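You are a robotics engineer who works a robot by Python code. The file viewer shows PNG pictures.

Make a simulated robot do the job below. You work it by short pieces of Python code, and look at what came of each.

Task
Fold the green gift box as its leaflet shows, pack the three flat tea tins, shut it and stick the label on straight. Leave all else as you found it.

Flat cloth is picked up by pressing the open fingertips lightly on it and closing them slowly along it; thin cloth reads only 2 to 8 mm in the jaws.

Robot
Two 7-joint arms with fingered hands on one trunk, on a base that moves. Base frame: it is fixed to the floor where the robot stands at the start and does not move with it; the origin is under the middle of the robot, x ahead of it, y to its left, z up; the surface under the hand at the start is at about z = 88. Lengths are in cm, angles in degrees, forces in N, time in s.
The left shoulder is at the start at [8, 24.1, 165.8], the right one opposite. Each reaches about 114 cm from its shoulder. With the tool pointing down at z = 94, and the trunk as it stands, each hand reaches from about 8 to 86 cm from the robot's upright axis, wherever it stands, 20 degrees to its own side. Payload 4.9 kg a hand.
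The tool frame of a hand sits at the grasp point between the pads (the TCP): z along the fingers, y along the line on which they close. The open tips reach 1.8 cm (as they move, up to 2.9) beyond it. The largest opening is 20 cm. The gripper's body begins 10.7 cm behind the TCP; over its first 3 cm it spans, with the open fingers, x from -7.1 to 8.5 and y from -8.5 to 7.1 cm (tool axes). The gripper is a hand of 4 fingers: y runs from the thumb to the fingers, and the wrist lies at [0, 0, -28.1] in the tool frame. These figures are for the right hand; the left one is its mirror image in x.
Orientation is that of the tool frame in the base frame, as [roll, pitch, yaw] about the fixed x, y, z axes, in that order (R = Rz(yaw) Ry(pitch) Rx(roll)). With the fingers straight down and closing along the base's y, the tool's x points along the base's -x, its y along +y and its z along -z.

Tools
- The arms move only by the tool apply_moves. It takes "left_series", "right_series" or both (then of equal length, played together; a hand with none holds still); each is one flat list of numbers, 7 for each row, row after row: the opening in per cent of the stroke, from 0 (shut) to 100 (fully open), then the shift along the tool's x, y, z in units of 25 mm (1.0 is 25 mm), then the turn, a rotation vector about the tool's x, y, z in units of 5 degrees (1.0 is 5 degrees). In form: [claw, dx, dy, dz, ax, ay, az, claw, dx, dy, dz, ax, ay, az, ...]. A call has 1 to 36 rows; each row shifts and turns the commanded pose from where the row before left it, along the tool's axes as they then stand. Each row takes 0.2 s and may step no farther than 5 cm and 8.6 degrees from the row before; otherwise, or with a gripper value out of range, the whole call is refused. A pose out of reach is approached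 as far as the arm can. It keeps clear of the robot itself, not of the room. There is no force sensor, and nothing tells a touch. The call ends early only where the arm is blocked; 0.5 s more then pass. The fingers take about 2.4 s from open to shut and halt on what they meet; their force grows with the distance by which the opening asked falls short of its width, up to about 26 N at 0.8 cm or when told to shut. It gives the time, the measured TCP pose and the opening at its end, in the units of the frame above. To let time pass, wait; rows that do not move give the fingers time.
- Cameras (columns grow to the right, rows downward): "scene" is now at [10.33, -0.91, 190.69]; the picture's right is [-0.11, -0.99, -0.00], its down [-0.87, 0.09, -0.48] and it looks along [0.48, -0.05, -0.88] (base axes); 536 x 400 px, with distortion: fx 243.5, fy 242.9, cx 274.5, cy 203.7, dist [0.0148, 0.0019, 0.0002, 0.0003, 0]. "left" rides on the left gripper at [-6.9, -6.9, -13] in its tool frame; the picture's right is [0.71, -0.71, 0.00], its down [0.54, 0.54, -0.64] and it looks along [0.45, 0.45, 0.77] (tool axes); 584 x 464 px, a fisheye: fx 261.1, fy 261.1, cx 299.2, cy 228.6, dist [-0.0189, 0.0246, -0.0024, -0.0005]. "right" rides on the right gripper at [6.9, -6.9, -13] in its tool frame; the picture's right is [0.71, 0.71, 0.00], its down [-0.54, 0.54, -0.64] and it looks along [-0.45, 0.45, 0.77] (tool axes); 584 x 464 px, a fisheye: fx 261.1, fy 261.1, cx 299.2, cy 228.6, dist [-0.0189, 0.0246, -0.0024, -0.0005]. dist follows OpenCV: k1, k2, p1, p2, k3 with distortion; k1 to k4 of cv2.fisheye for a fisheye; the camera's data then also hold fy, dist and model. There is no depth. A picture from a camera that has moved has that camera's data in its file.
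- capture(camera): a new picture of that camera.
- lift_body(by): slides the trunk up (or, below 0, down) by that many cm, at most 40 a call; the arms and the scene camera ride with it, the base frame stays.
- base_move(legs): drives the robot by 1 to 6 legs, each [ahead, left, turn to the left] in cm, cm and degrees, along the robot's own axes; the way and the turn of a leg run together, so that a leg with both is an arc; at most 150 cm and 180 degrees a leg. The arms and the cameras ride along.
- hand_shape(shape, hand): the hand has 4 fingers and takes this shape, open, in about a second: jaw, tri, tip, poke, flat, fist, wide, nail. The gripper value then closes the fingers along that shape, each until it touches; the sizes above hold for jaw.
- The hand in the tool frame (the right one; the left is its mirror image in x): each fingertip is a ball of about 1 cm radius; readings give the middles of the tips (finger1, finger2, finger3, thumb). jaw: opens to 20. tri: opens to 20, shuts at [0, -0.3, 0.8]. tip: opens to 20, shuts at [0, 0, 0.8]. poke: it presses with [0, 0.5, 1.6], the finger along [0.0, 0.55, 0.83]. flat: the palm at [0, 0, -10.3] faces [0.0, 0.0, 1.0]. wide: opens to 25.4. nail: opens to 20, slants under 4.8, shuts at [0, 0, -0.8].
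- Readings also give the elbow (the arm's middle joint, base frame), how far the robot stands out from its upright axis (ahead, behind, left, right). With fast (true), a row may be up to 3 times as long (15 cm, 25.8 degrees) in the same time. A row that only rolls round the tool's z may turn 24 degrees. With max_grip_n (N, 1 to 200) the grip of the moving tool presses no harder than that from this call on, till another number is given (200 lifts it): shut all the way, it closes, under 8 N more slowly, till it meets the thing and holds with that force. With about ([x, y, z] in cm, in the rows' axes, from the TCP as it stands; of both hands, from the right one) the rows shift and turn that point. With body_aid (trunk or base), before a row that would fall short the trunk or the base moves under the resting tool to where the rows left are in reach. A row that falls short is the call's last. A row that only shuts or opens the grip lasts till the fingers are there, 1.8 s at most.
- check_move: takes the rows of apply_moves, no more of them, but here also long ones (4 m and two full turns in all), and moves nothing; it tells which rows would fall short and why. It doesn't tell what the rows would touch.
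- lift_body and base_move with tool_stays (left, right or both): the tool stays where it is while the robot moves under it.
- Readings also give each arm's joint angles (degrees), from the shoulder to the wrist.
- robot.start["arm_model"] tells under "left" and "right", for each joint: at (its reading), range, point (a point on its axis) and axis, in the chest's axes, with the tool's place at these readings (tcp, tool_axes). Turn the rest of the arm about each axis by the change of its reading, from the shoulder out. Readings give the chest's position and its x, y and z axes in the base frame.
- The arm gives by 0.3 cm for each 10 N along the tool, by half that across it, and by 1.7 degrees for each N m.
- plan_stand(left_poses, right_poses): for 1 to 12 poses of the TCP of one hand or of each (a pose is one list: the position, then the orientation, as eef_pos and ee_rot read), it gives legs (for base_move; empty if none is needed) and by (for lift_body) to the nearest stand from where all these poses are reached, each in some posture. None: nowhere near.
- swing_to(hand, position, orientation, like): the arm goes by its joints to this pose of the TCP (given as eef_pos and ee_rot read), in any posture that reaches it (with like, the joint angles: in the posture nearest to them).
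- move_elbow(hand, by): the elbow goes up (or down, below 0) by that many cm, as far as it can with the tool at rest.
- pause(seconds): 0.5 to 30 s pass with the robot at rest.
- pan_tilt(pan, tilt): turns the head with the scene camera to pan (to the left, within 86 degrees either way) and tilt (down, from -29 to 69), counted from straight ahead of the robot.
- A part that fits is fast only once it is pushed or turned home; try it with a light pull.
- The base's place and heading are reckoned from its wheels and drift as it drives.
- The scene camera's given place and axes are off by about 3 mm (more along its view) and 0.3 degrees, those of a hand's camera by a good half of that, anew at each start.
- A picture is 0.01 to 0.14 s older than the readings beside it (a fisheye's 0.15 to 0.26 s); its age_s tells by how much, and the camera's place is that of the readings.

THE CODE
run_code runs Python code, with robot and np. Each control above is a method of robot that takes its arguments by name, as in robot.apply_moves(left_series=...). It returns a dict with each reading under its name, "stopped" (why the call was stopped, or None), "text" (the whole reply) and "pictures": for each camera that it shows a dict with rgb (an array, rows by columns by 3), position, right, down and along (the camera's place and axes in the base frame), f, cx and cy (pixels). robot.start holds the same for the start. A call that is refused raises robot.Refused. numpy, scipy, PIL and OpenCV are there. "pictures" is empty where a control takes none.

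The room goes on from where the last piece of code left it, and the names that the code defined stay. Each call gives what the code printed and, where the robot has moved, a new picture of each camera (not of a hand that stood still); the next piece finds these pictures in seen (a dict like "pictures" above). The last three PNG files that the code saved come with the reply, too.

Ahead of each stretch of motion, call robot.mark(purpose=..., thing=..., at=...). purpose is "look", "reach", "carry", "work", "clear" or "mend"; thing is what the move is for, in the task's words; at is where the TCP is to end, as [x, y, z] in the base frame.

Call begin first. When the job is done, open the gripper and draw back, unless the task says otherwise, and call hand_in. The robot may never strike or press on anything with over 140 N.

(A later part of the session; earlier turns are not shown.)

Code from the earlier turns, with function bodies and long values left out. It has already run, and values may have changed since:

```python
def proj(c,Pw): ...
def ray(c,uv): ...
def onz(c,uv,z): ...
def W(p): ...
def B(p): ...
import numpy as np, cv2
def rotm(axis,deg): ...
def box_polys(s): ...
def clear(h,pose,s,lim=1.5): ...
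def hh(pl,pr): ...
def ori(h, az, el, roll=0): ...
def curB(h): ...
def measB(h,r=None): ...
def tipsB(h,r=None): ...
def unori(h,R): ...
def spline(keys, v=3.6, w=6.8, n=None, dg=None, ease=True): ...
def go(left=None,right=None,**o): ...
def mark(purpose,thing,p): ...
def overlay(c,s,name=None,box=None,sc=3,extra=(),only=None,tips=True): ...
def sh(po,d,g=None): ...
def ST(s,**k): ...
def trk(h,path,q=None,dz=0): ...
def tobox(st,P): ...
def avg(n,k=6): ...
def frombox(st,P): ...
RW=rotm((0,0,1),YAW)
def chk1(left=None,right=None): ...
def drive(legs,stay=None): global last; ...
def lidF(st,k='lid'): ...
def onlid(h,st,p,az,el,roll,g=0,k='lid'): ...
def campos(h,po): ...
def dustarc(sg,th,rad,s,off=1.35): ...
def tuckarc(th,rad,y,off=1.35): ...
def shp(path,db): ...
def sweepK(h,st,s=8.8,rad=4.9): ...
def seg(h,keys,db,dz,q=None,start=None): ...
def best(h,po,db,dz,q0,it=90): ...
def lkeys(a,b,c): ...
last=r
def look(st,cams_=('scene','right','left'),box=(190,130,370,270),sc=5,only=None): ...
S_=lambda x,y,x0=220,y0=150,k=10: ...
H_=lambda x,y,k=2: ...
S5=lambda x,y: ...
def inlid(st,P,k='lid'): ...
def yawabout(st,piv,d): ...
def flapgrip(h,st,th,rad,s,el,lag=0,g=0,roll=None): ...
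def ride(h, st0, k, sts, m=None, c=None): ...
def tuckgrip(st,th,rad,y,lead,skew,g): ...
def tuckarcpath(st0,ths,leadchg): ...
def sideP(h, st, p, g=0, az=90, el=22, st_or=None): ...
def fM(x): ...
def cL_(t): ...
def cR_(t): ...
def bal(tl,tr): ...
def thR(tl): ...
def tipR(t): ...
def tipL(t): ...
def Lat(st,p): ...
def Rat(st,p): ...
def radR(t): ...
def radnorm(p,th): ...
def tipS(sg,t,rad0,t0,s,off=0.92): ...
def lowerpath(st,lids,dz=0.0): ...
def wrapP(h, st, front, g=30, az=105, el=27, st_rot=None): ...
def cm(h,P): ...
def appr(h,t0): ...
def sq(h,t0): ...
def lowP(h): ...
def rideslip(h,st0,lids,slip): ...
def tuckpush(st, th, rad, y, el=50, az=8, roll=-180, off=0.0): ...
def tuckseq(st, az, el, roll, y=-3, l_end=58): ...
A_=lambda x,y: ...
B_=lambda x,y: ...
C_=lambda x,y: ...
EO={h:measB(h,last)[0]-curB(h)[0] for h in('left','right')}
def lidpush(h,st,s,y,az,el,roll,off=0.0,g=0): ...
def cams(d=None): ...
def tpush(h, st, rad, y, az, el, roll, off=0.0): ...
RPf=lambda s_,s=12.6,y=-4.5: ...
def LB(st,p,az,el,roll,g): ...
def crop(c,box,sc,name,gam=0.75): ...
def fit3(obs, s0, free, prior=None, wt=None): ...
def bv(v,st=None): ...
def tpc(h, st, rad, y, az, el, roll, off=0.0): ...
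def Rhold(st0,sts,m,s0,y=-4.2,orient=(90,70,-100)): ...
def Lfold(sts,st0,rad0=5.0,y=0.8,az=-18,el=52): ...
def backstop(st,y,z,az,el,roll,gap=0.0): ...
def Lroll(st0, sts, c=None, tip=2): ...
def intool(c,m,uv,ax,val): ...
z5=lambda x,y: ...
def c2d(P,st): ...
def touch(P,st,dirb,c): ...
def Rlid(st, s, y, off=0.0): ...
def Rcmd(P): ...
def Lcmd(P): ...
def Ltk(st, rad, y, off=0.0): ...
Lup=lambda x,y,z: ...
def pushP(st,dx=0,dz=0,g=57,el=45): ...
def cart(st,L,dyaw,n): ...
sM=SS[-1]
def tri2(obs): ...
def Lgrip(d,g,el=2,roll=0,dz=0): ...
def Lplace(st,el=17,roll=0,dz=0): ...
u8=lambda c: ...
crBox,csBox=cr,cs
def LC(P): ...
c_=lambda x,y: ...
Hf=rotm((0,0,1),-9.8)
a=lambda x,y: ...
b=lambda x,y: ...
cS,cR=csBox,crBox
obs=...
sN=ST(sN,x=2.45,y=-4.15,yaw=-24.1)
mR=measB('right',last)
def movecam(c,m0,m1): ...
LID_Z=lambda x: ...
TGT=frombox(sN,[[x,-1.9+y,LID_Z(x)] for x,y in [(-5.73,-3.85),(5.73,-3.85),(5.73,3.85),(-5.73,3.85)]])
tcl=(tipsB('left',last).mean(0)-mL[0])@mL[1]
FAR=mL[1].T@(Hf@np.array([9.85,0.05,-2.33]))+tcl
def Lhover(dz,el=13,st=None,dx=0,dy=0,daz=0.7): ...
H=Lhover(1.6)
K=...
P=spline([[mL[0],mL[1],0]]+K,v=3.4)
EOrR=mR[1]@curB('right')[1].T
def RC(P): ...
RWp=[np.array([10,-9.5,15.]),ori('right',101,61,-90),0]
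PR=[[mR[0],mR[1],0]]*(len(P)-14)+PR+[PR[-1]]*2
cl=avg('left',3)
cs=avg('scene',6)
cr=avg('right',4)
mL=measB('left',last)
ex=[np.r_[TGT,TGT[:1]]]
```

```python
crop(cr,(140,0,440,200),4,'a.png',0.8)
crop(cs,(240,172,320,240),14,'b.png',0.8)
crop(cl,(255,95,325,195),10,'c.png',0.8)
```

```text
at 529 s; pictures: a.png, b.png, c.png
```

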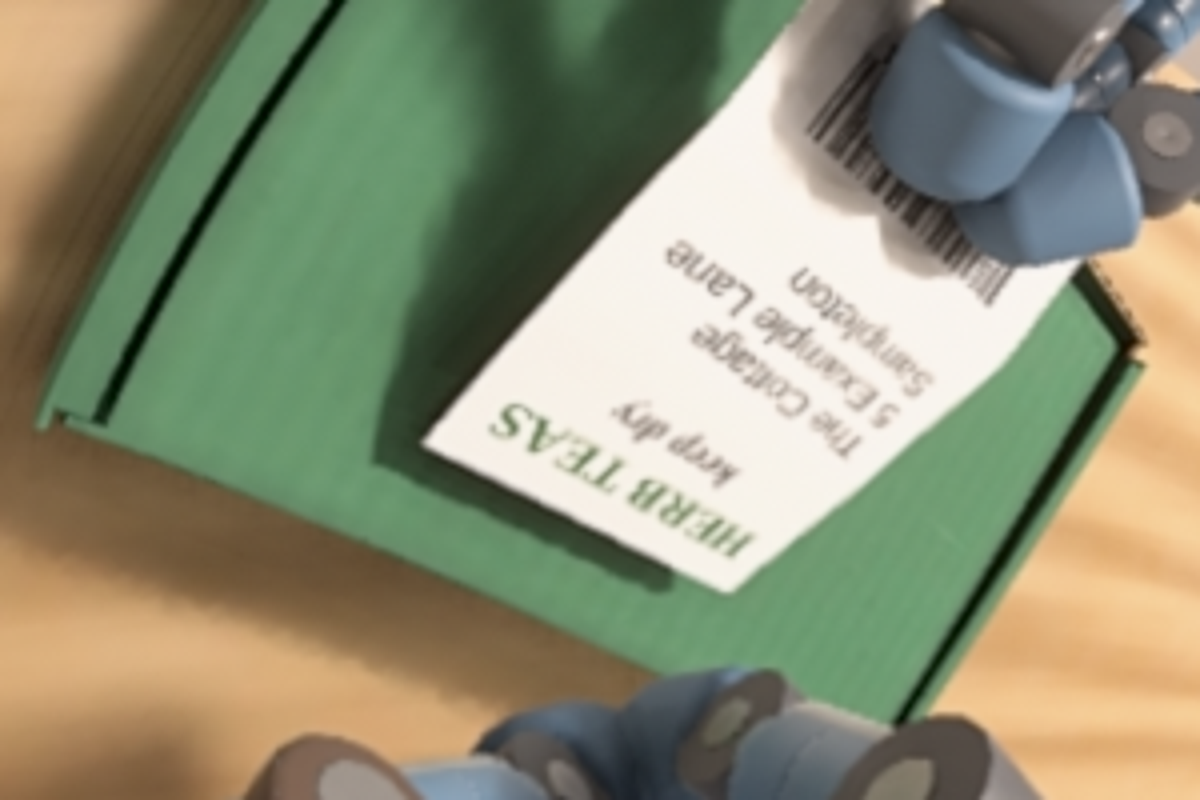

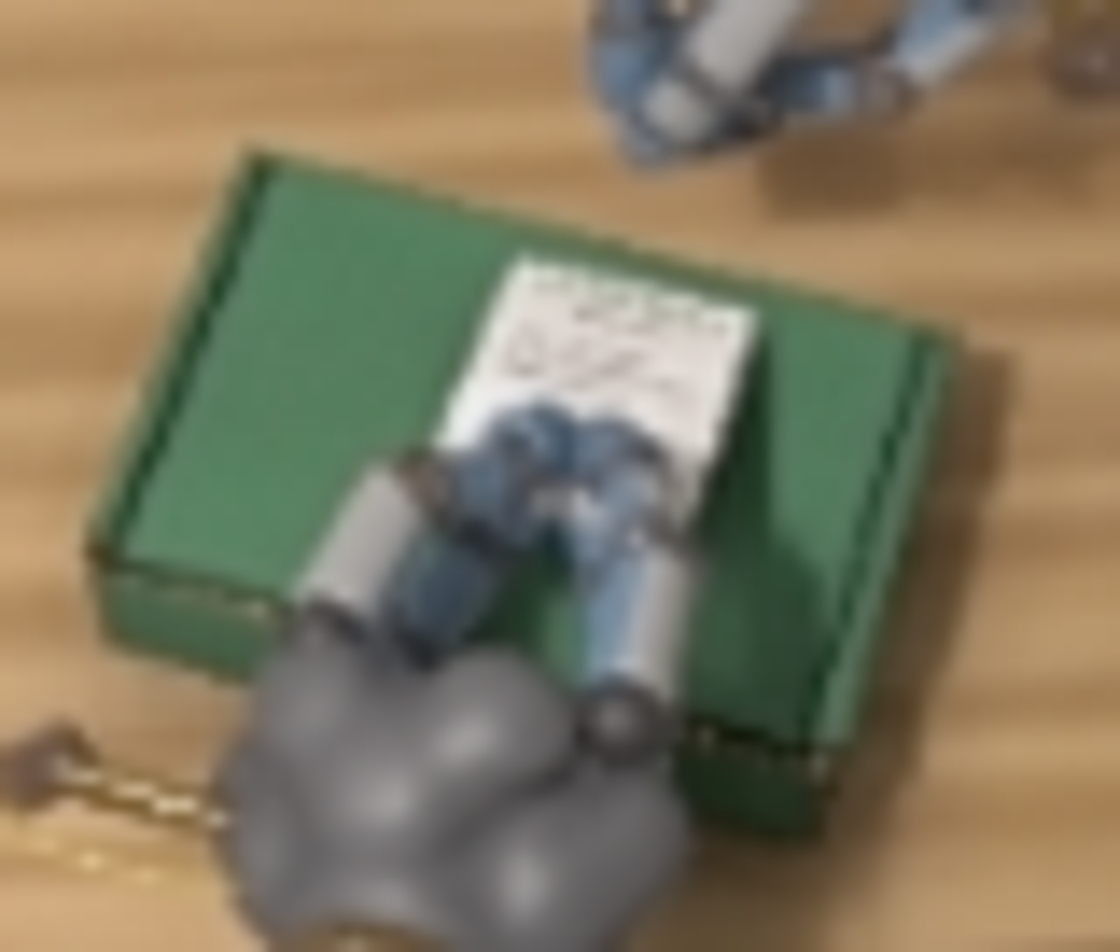

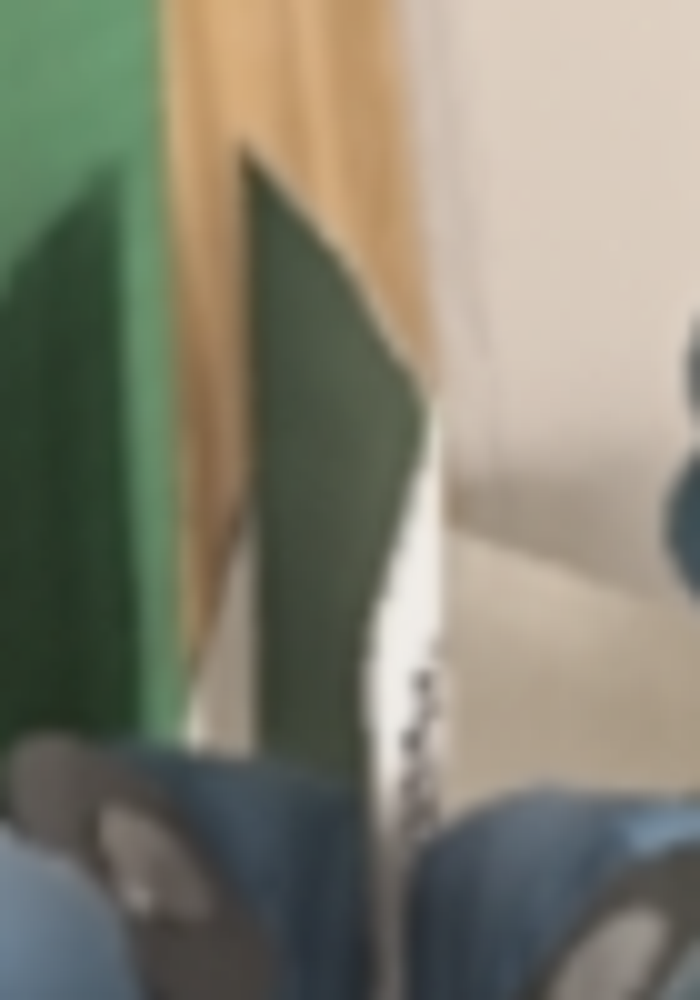

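```python
b=lambda x,y:S_(x,y,140,0,4); a=lambda x,y:S_(x,y,240,172,14); c_=lambda x,y:S_(x,y,255,95,10)
sT=ST(sN,z=0.17)   # top faces
oR=[(cr,b(38,430),'sideR',2),(cr,b(108,432),'lid',0),(cr,b(1118,352),'lid',2),(cr,b(893,720),'lid',2,3),(cr,b(345,0),'lid',0,1),(cr,b(222,190),'lid',0,1),(cr,b(400,549),'lid',0,3),(cr,b(640,663),'lid',0,3),(cr,b(1075,290),'lid',1,2)]
sR_=fit3(oR,sT,['x','y','yaw'])
oS=[(cs,a(128,555),'lid',2),(cs,a(810,738),'lid',1),(cs,a(272,165),'lid',3),(cs,a(915,328),'lid',0),(cs,a(600,243),'lid',0,3),(cs,a(870,500),'lid',0,1),(cs,a(200,350),'lid',2,3)]
sS_=fit3(oS,sT,['x','y','yaw'])
def inb(c,uv,st,z): return tobox(st,[np.ravel(B(onz(c,uv,88+z)))])[0].round(2)
for z in (8.8,9.1,9.4):
    print(z,'R',inb(cr,b(421,443),sR_,z),inb(cr,b(730,593),sR_,z),'S',inb(cs,a(760,310),sS_,z),inb(cs,a(517,253),sS_,z))
for k,u,v in [('BL',(730,593),(243,145)),('h2',(858,490),(345,262)),('h1',(1005,365),(432,400))]:
    p,e=tri2([(cr,b(*u)),(cl,c_(*v))]); print(k,tobox(sR_,[p])[0].round(2),round(e,2))
p,e=tri2([(cr,b(421,443)),(cs,a(760,310))]); print(tobox(sR_,[p])[0].round(2),e)
# left camera: the lid's back edge
for uv in [(163,100),(186,700)]: 
    o=tobox(sN,[B(cl['position'])])[0]; d=tobox(sN,[B(cl['position']+ray(cl,c_(*uv))[0])])[0]-o; print((o+d*(7.5-o[0])/d[0]).round(2))
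print(tobox(sR_,[tipsB('left',last).mean(0)]))
```

```text
{'x': 2.4, 'y': -4.1, 'yaw': -24.5} eps -1.2
[[0.0, -1.1], [-1.7, 0.2], [0.1, -0.6], [0.4], [-0.4], [-0.7], [-1.0], [0.1], [0.3]]
{'x': 2.7, 'y': -4.2, 'yaw': -23.7} eps -1.2
[[-0.3, 0.3], [-0.2, 0.1], [0.1, -0.1], [0.3, -0.4], [0.0], [0.1], [-0.2]]
8.8 R [ 5.37 -5.77  8.8 ] [5.07 2.04 8.8 ] S [ 5.73 -5.94  8.8 ] [5.62 1.98 8.8 ]
9.1 R [ 5.36 -5.88  9.1 ] [5.07 1.79 9.1 ] S [ 5.55 -5.96  9.1 ] [5.44 1.93 9.1 ]
9.4 R [ 5.36 -6.    9.4 ] [5.07 1.54 9.4 ] S [ 5.37 -5.99  9.4 ] [5.25 1.88 9.4 ]
BL [5.1  2.   8.94] 0.06
h2 [ 1.9   1.85 10.76] 0.04
h1 [-1.73  1.96 12.31] 0.08
[ 5.42 -5.99  9.71] 0.14619724152662833
[7.5  1.88 7.39]
[ 7.5  -4.87  7.36]
[[-3.47047991 -2.23140505 12.8475    ]]
at 529 s; pictures: none, as the robot has not moved
```

```python
sP=sR_
mL=measB('left',last); EO['left']=mL[0]-curB('left')[0]; EOr=mL[1]@curB('left')[1].T
farB=mL[0]+mL[1]@FAR; Rz_=rotm((0,0,1),-1.0)
T1=[farB+Rz_@(mL[0]-farB)+bv([0.35,0,-1.1],sP),Rz_@mL[1],0]
P=spline([[mL[0],mL[1],0],T1],n=4)
mark('carry','label',T1[0])
r=go(left=LC(P))
cl=avg('left',3); cr=avg('right',4); cs=avg('scene',6)
crop(cr,(140,0,440,200),4,'a.png',0.8)
crop(cs,(240,172,320,240),14,'b.png',0.8)
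crop(cl,(255,95,325,195),10,'c.png',0.8)
```

```text
t 530.1 stopped None chest z 163.46
left [-2.05 -4.32 11.99] [-24.1  13.1 -89.9] gap 0.15 err [ 0.2   0.18 -0.23] 0.6 elbow [-59.  30.  32.] q [-12.2, -16.9, -21.1, 92.7, -95.5, -10.4, -43.3]
right [ 9.96 -9.76 15.14] [100.4  61.2 -90.4] gap 0.0 err [0.27 0.22 0.2 ] 0.4 elbow [-18. -44.  57.] q [42.7, 67.9, -110.2, 76.9, 101.6, -55.0, -29.9]
at 531 s; pictures: scene, left, a.png, b.png, c.png
```

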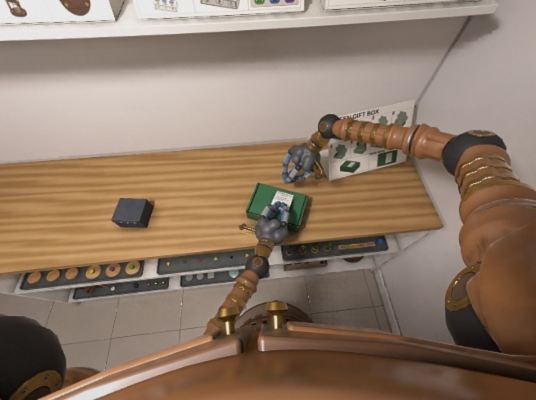

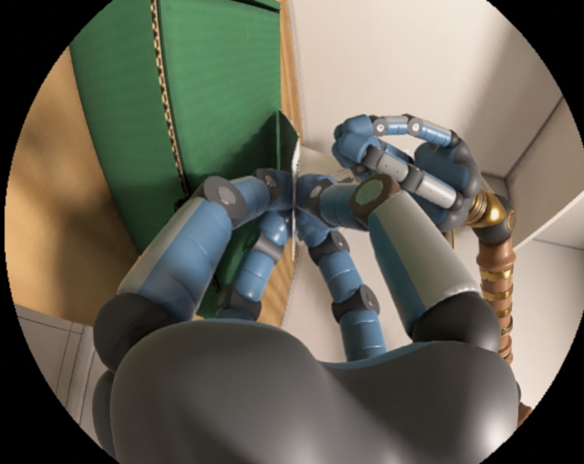

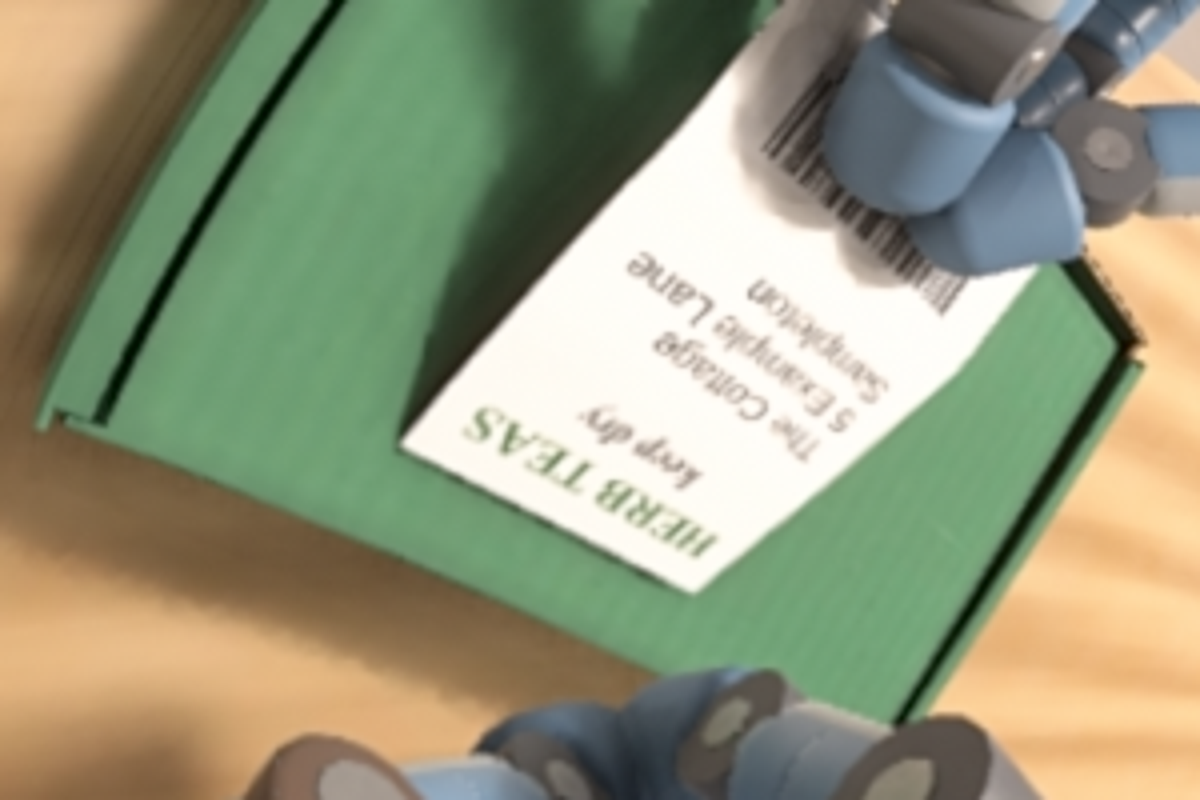

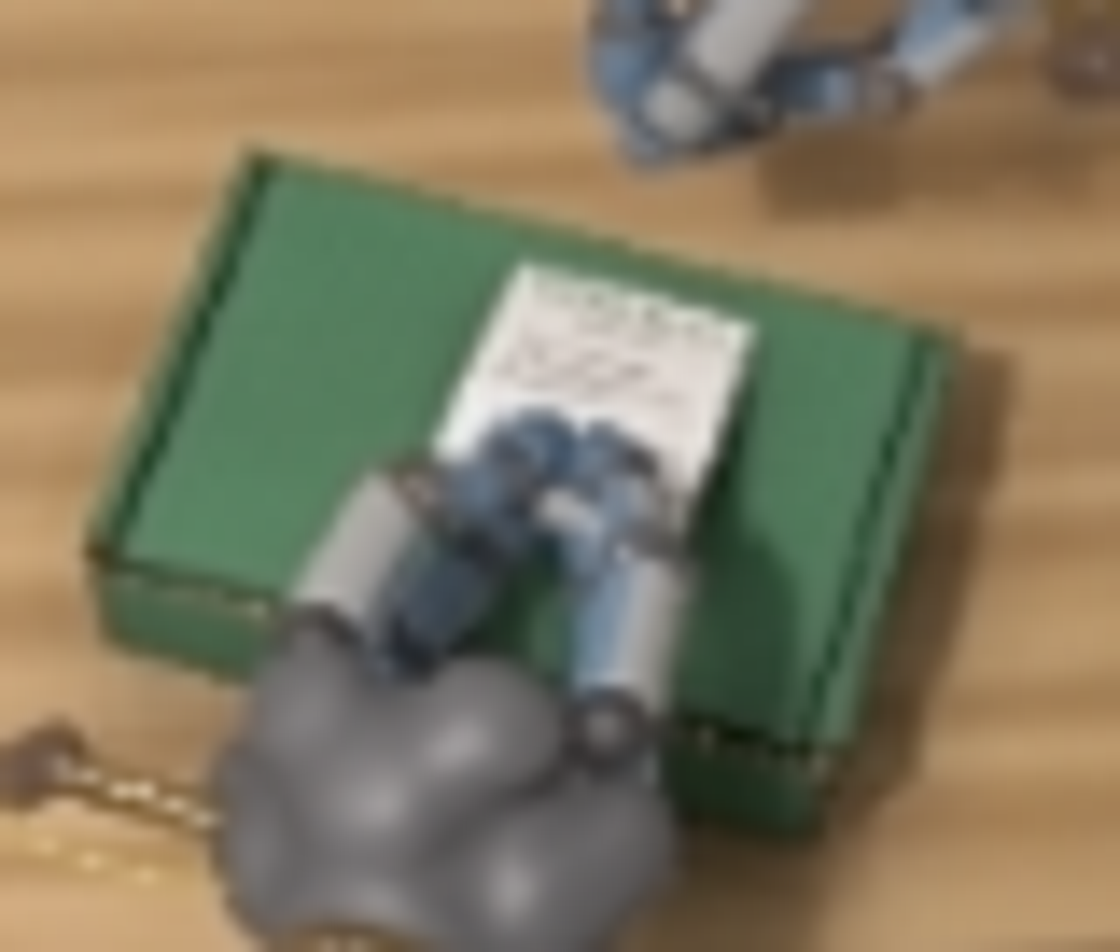

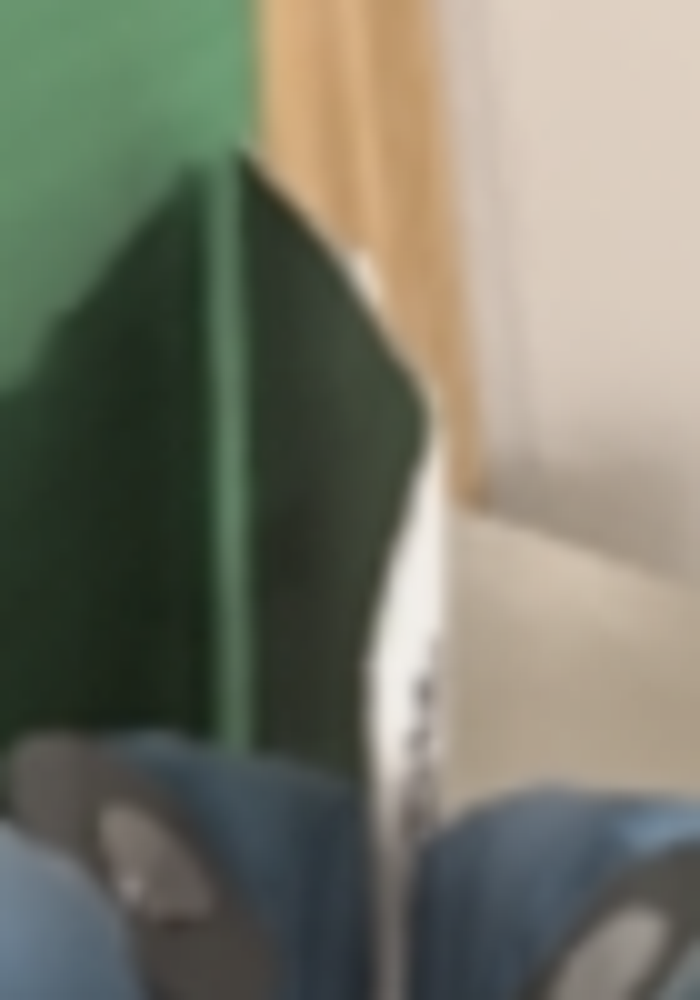

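```python
for z in (7.85,):
    print(z,'R',inb(cr,b(400,445),sR_,z),inb(cr,b(694,594),sR_,z),'S',inb(cs,a(757,322),sS_,z),inb(cs,a(520,262),sS_,z))
for k,u,v in [('BL',(694,594),(240,148)),('h2',(818,490),(345,262)),('h1',(962,370),(432,400))]:
    p,e=tri2([(cr,b(*u)),(cl,c_(*v))]); print(k,tobox(sR_,[p])[0].round(2),round(e,2))
for nm,uv,z in [('rh1',(675,135),11.2),('rh2',(540,282),9.65),('lh1',(962,370),11.2),('lh2',(818,490),9.65),('rt',(778,0),11.7)]: print(nm,inb(cr,b(*uv),sR_,z))
mL=measB('left',last); print(tobox(sR_,[tipsB('left',last).mean(0)]),tobox(sR_,[mL[0]+mL[1]@FAR]))
```

```text
7.85 R [ 5.6  -5.74  7.85] [5.52 1.97 7.85] S [ 5.85 -5.9   7.85] [5.89 1.94 7.85]
BL [5.55 2.1  7.77] 0.06
h2 [2.24 2.02 9.62] 0.09
h1 [-1.43  2.21 11.17] 0.11
rh1 [-1.01 -5.84 11.2 ]
rh2 [ 1.98 -5.73  9.65]
lh1 [-1.44  2.05 11.2 ]
lh2 [2.21 1.89 9.65]
rt [-3.85 -5.99 11.7 ]
[[-3.26292287 -2.02970582 11.7275    ]] [[ 6.10664121 -1.96482978  8.00641913]]
at 531 s; pictures: none, as the robot has not moved
```

```python
EO['left']=mL[0]-curB('left')[0]; EOr=mL[1]@curB('left')[1].T
tcl=(tipsB('left',last).mean(0)-mL[0])@mL[1]; HN=tcl+[0,0,2.3]
h10=mL[0]+mL[1]@HN; far0=h10+bv([6.98,0,-3.4-0.38],sP)
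yb=bv([0,1,0],sP)
def rollpose(u):
    z=3.4+(0.98-3.4)*u; D=7.76+(7.66-7.76)*u; el=13.1+(36-13.1)*min(1,u*1.05)
    R=rotm(yb,el-13.1)@mL[1]; return [far0+bv([-np.sqrt(D*D-z*z),0,z],sP)-R@HN,R,0]
P=[sh([mL[0],mL[1],0],(0,0,-0.2))]+[rollpose(u) for u in (0.02,0.12,0.26,0.42,0.58,0.74,0.88,0.96,1.0)]
sA2=ST(sN,x=sN['x']+0.3,y=sN['y']-0.1)
for p in P: print(tobox(sP,[p[0]+p[1]@tcl])[0].round(2),unori('left',p[1]),{k:v[0] for k,v in clear('left',p,sA2,1.5).items()})
print(chk1(left=LC(P)))
Q,E,err,mg=trk('left',P); print(Q.round(0))
```

```text
[-3.26 -2.03 11.53] [-24.1  13.1 -89.9] {'front': 1.16}
[-3.28 -2.03 11.32] [-24.1  13.6 -89.9] {'front': 1.0}
[-3.35 -2.03 11.17] [-24.1  16.  -89.9] {'front': 1.1}
[-3.43 -2.03 10.96] [-24.1  19.4 -89.8] {'front': 1.23}
[-3.5  -2.03 10.72] [-24.1  23.2 -89.8] {'front': 1.37}
[-3.53 -2.03 10.47] [-24.1  27.1 -89.8] {'front': 1.39}
[-3.53 -2.03 10.22] [-24.1  30.9 -89.7] {'front': 1.42, 'lid': 1.48}
[-3.51 -2.03  9.99] [-24.1  34.3 -89.7] {'front': 1.44, 'lid': 1.27}
[-3.49 -2.03  9.85] [-24.1  36.  -89.7] {'front': 1.43, 'lid': 1.15}
[-3.5  -2.03  9.76] [-24.1  36.  -89.7] {'front': 1.33, 'lid': 1.05}
every row is in reach
[[ -12.  -17.  -21.   93.  -96.  -10.  -43.]
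 [ -12.  -16.  -22.   92.  -94.  -10.  -45.]
 [ -11.  -16.  -22.   92.  -92.  -10.  -47.]
 [  -9.  -17.  -23.   94.  -71.  -11.  -69.]
 [ -18.  -16.  -17.   96.  -54.  -16.  -83.]
 [ -25.  -15.  -13.   98.  -42.  -21.  -93.]
 [ -29.  -14.  -10.   99.  -34.  -27.  -99.]
 [ -31.  -13.   -8.  101.  -28.  -32. -105.]
 [ -32.  -12.   -7.  101.  -24.  -37. -108.]
 [ -32.  -12.   -7.  102.  -22.  -39. -110.]
 [ -32.  -12.   -7.  102.  -22.  -39. -110.]]
at 533 s; pictures: scene
```

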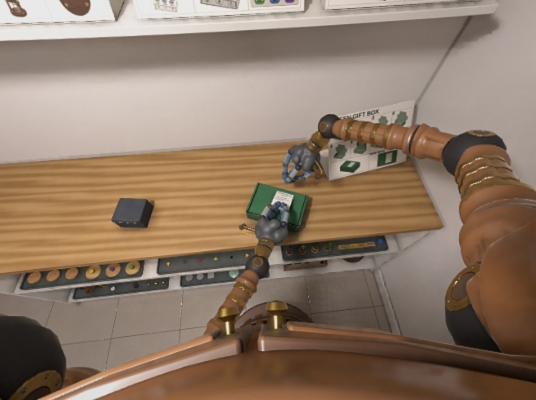

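```python
P=[sh([mL[0],mL[1],0],(0,0,-0.2))]+[rollpose(u) for u in (0.01,0.05,0.1,0.16,0.23,0.31,0.4,0.5,0.61,0.72,0.82,0.9,0.96,1.0)]
mark('carry','label',P[-1][0])
r=go(left=LC(P))
cl=avg('left',3); cr=avg('right',4); cs=avg('scene',6)
crop(cr,(140,0,440,200),4,'a.png',0.8)
crop(cs,(240,172,320,240),14,'b.png',0.8)
crop(cl,(230,80,370,240),7,'c.png',0.8)
```

```text
t 536.5 stopped None chest z 163.46
left [-2.27 -4.18 10.21] [-24.2  35.8 -90. ] gap 0.17 err [ 0.06  0.28 -0.31] 0.6 elbow [-55.  32.  31.] q [-33.1, -12.4, -6.1, 102.0, -22.3, -38.1, -108.8]
right [ 9.95 -9.76 15.15] [100.4  61.2 -90.4] gap 0.0 err [0.26 0.23 0.21] 0.4 elbow [-19. -44.  58.] q [42.8, 67.9, -110.2, 77.0, 101.6, -55.0, -29.9]
at 538 s; pictures: scene, left, a.png, b.png, c.png
```

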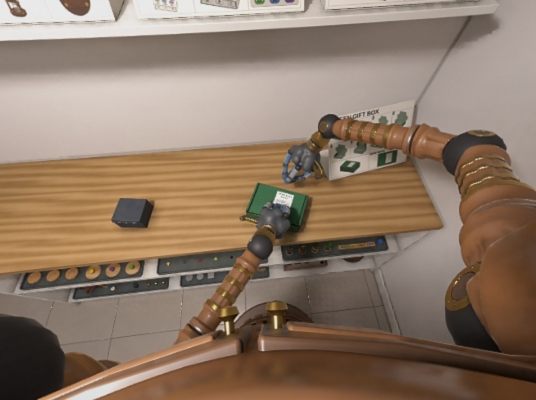

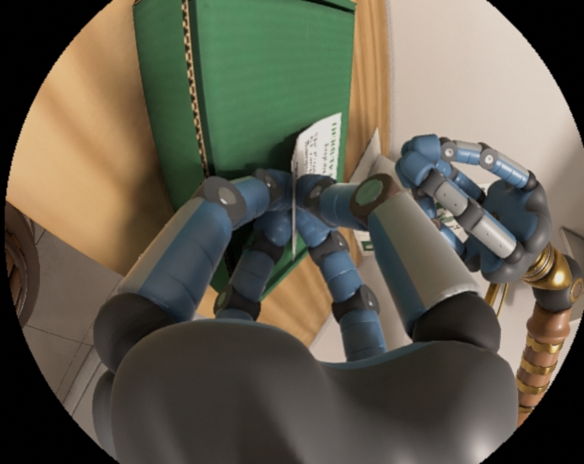

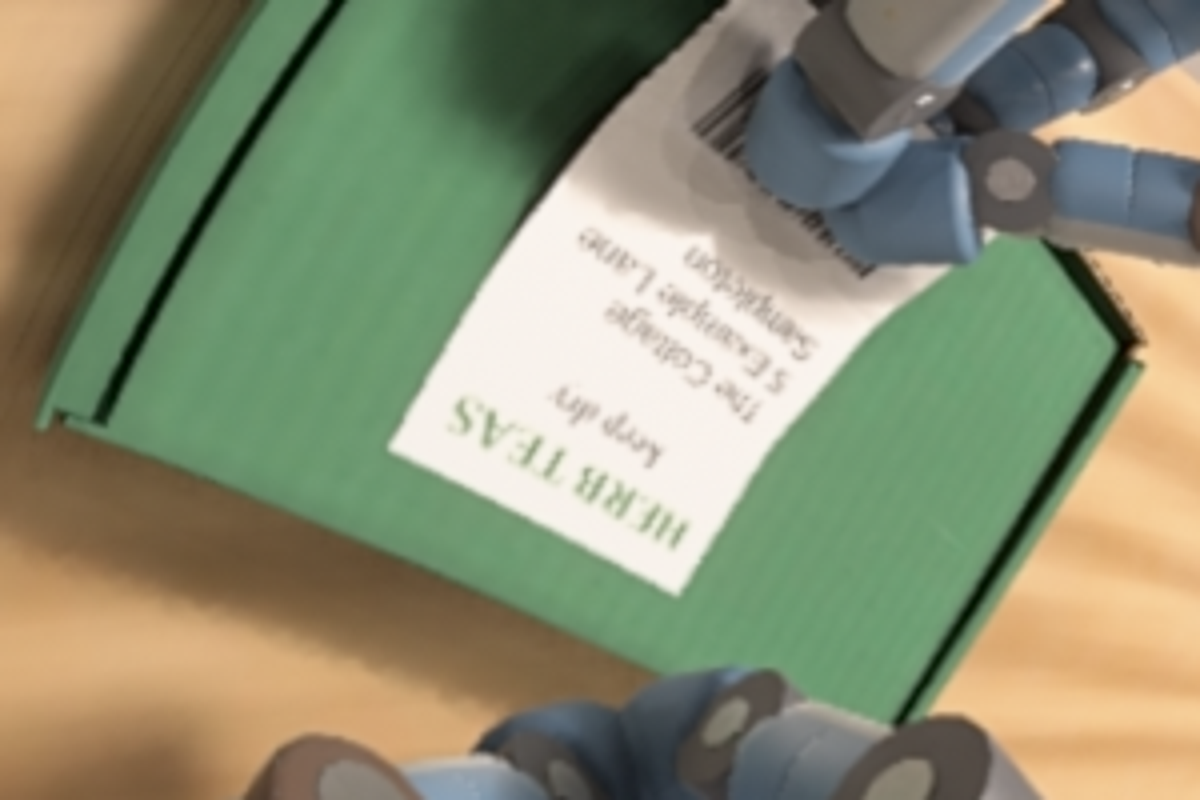

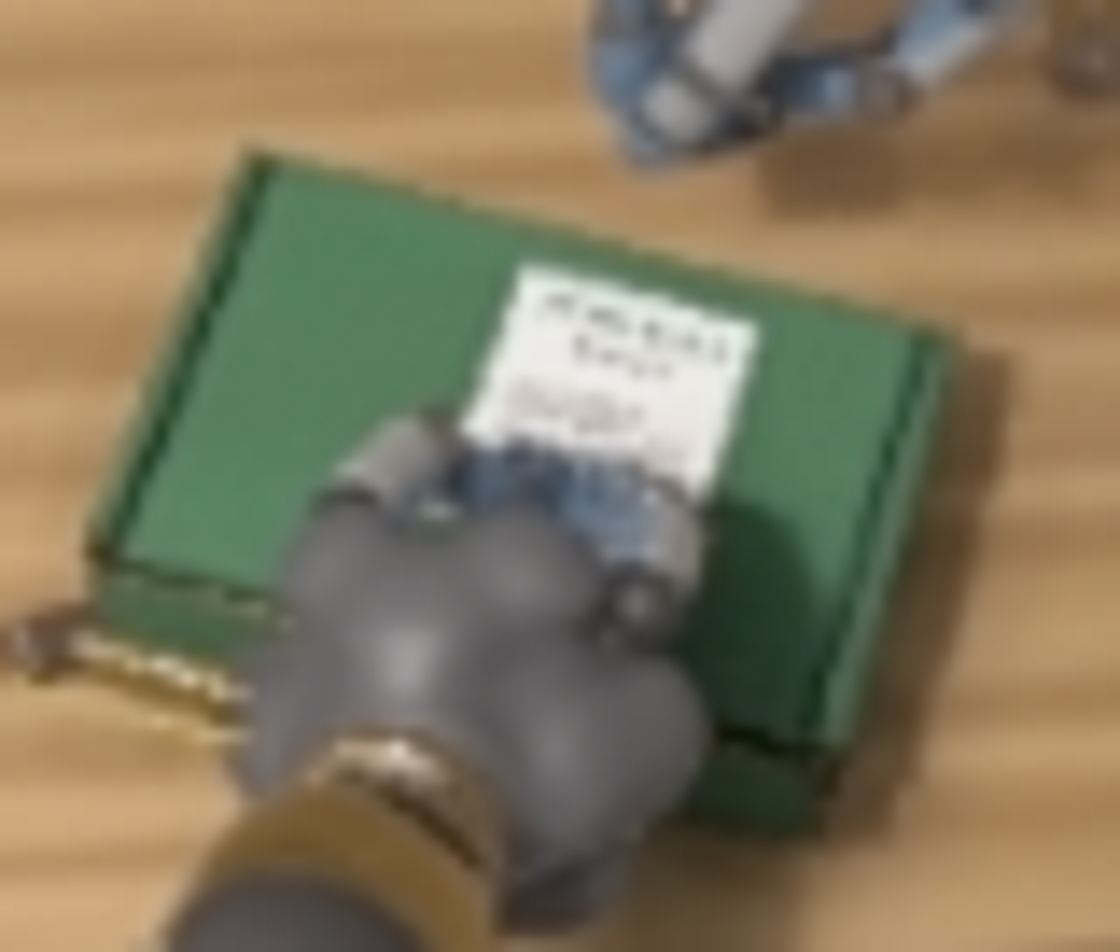

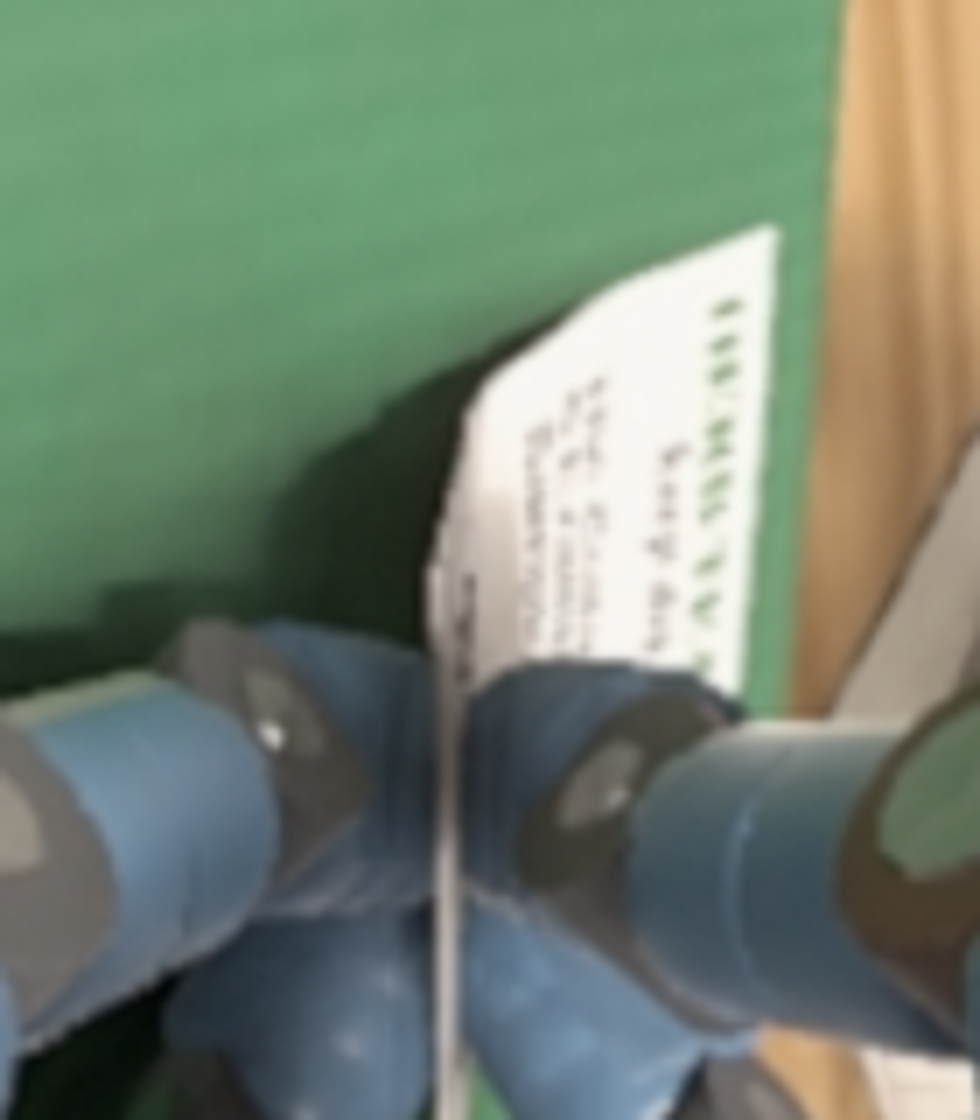

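```python
print([inb(cr,b(*uv),sR_,7.52) for uv in [(388,447),(678,597),(478,292),(770,452)]])
print([inb(cs,a(*uv),sS_,7.52) for uv in [(758,325),(522,265)]])
mR=measB('right',last); Tl=(tipsB('right',last)-mR[0])@mR[1]; EO['right']=mR[0]-curB('right')[0]; EOrR=mR[1]@curB('right')[1].T
RO=ori('right',100,68,-90)
def Rpress(x,y,dz,R=None,st=None):
    R=RO if R is None else R; st=st or sP; T=Tl@R.T; lo=np.argsort(T[:,2])[:2]
    p=frombox(st,[[x,y,0]])[0]-T[lo].mean(0); p[2]=LID_Z(x)+0.08+1.1+dz-T[:,2].min(); return [p,R,0]
print(tobox(sP,Rpress(3.6,-1.9,0)[0]+Tl@RO.T).round(2))
P=spline([[mR[0],mR[1],0],Rpress(4.0,-2.1,2.2),Rpress(3.6,-1.9,0.5)],v=1.5)+[Rpress(3.6,-1.9,d) for d in (0.15,-0.1,-0.25)]
mL=measB('left',last); print([round(hh(mL,p),1) for p in P],chk1(right=RC(P)))
mark('work','label',P[-1][0])
r=go(right=RC(P))
print(tobox(sP,tipsB('right',r)).round(2))
cl=avg('left',3); cr=avg('right',3)
crop(cr,(100,0,500,300),3,'a.png',0.8)
crop(cl,(230,80,400,240),6,'c.png',0.8)
```

```text
[array([ 5.74, -5.81,  7.52]), array([5.77, 1.89, 7.52]), array([ 2.39, -5.81,  7.52]), array([1.83, 1.95, 7.52])]
[array([ 5.96, -5.92,  7.52]), array([6.01, 1.91, 7.52])]
[[ 2.01 -1.65  8.98]
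 [ 3.04 -0.68  9.21]
 [ 4.13 -1.49  8.7 ]
 [ 3.07 -2.31  8.6 ]]
[8.7, 7.1, 5.5, 4.3, 3.5, 2.9, 2.8, 2.7, 2.6] every row is in reach
t 541.7 stopped None chest z 163.55
left [-2.29 -4.17 10.19] [-24.2  35.8 -90. ] gap 0.18 err [ 0.03  0.3  -0.33] 0.6 elbow [-55.  32.  31.] q [-33.0, -12.3, -6.1, 101.9, -22.2, -38.1, -108.9]
right [ 4.99 -7.34  9.71] [100.4  67.7 -89.6] gap 0.0 err [0.45 0.15 0.47] 0.4 elbow [-18. -44.  57.] q [40.7, 68.3, -118.6, 83.3, 91.1, -47.6, -15.5]
[[ 2.21 -1.63  9.  ]
 [ 3.24 -0.65  9.1 ]
 [ 4.33 -1.47  8.7 ]
 [ 3.25 -2.23  8.81]]
at 542 s; pictures: scene, right, a.png, c.png
```

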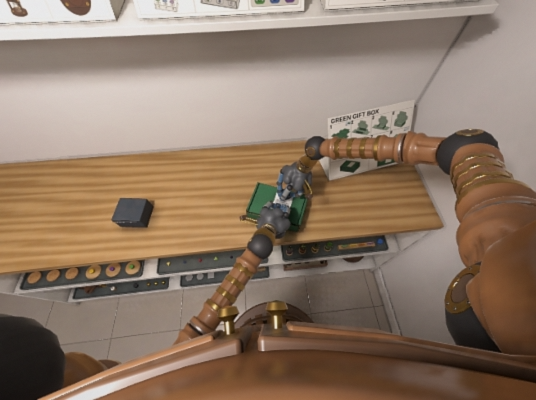

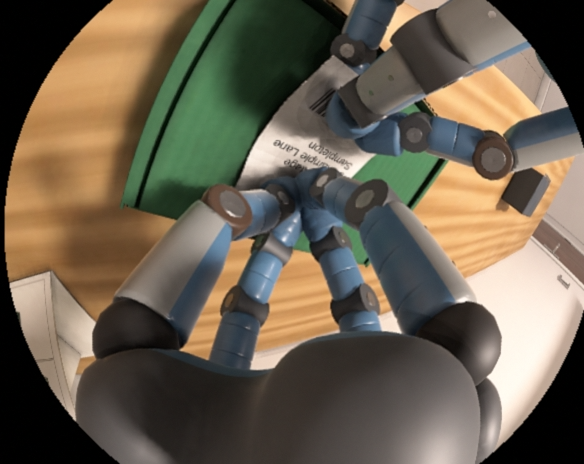

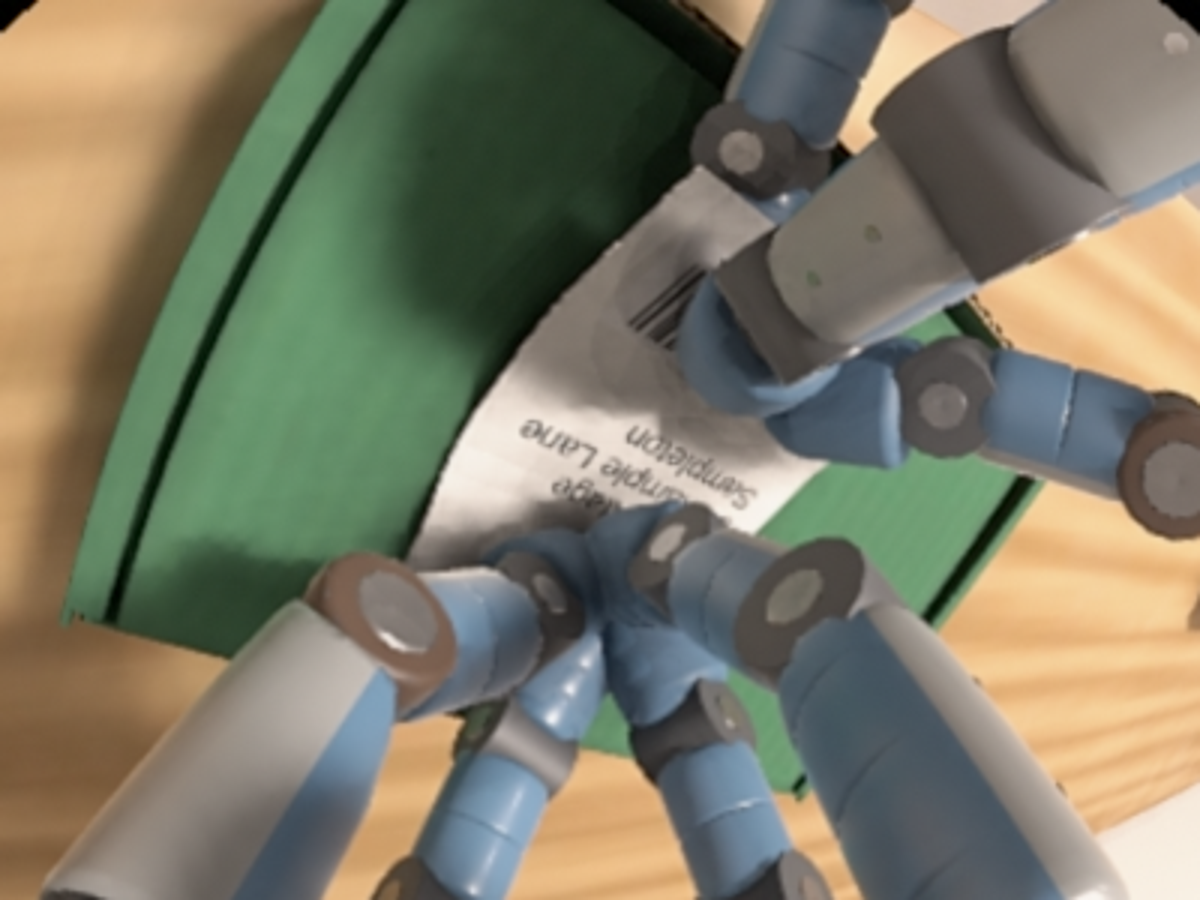

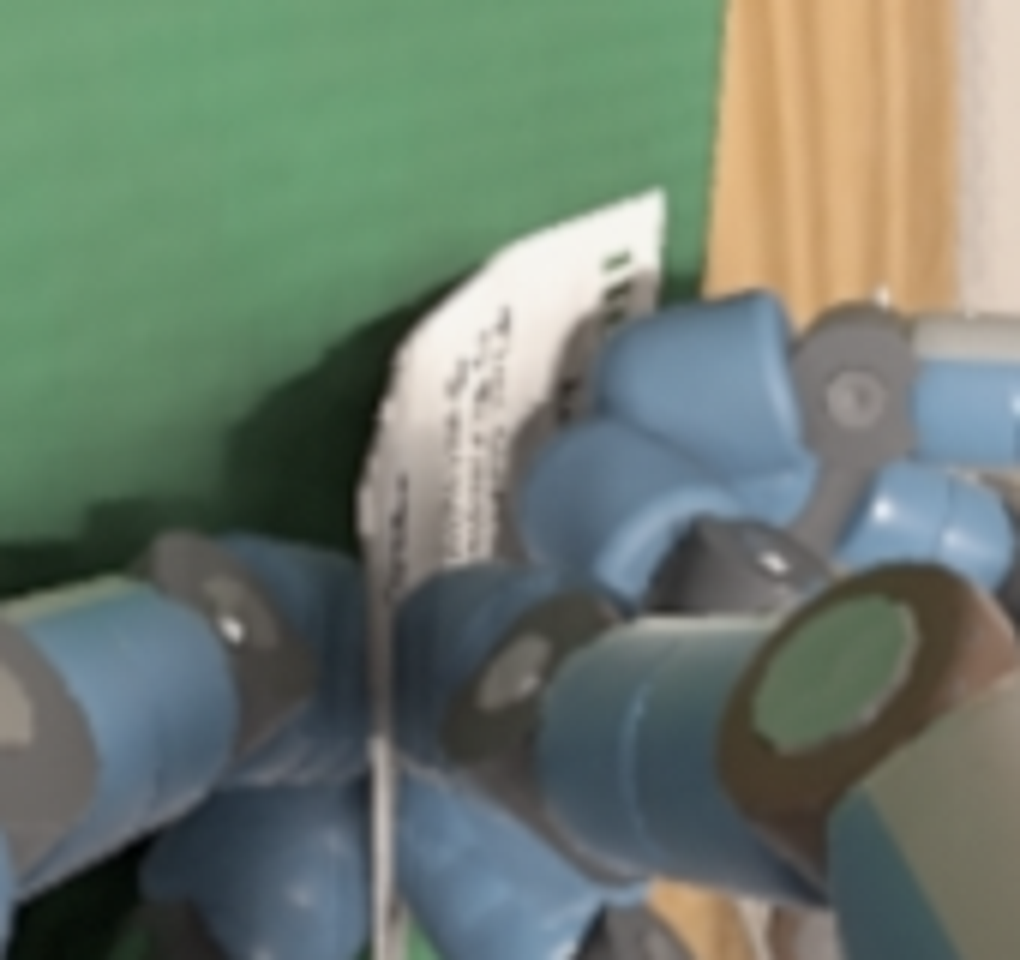

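```python
mL=measB('left',last); EO['left']=mL[0]-curB('left')[0]; EOr=mL[1]@curB('left')[1].T
ax=mL[1][:,2]
P=[[mL[0],mL[1],9],[mL[0]-ax*0.3+[0,0,0.1],mL[1],9],[mL[0]-ax*1.0+[0,0,0.1],mL[1],9],[mL[0]-ax*2.0,mL[1],9],[mL[0]-ax*3.3-[0,0,0.1],mL[1],10],[mL[0]-ax*5,mL[1],14],[mL[0]-ax*7+[0,0.6,0],mL[1],20],[mL[0]-ax*9+[0,1.6,0],mL[1],26],[mL[0]-ax*10.3+[0,2.6,0],mL[1],30]]
print([{k:v[0] for k,v in clear('left',p,sA2,1.5).items()} for p in P],[round(hh(p,measB('right',last)),1) for p in P],chk1(left=LC(P)))
mark('clear','label',P[-1][0])
r=go(left=LC(P))
cl=avg('left',3); cr=avg('right',3)
crop(cr,(100,0,500,300),3,'a.png',0.8)
crop(cl,(200,60,440,300),4,'c.png',0.8)
```

```text
[{'front': 0.72, 'lid': 0.45, 'tuck': 0.92}, {'front': 0.87, 'lid': 0.73, 'tuck': 1.18}, {'front': 1.17, 'lid': 1.15, 'tuck': 1.47}, {}, {}, {}, {}, {}, {}] [2.6, 2.6, 3.0, 3.5, 4.0, 4.7, 6.1, 8.0, 9.4] every row is in reach
t 545.0 stopped None chest z 163.43
left [-9.99  1.81 16.18] [-24.4  35.8 -90. ] gap 5.95 err [-0.04  0.25 -0.36] 0.6 elbow [-63.  38.  33.] q [-34.5, -25.4, -4.8, 120.0, -20.5, -42.8, -112.2]
right [ 4.88 -7.06  9.69] [100.2  67.4 -89.8] gap 0.0 err [0.34 0.43 0.45] 0.4 elbow [-18. -43.  57.] q [40.6, 68.2, -118.5, 83.1, 91.3, -47.6, -15.7]
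at 545 s; pictures: scene, left, a.png, c.png
```

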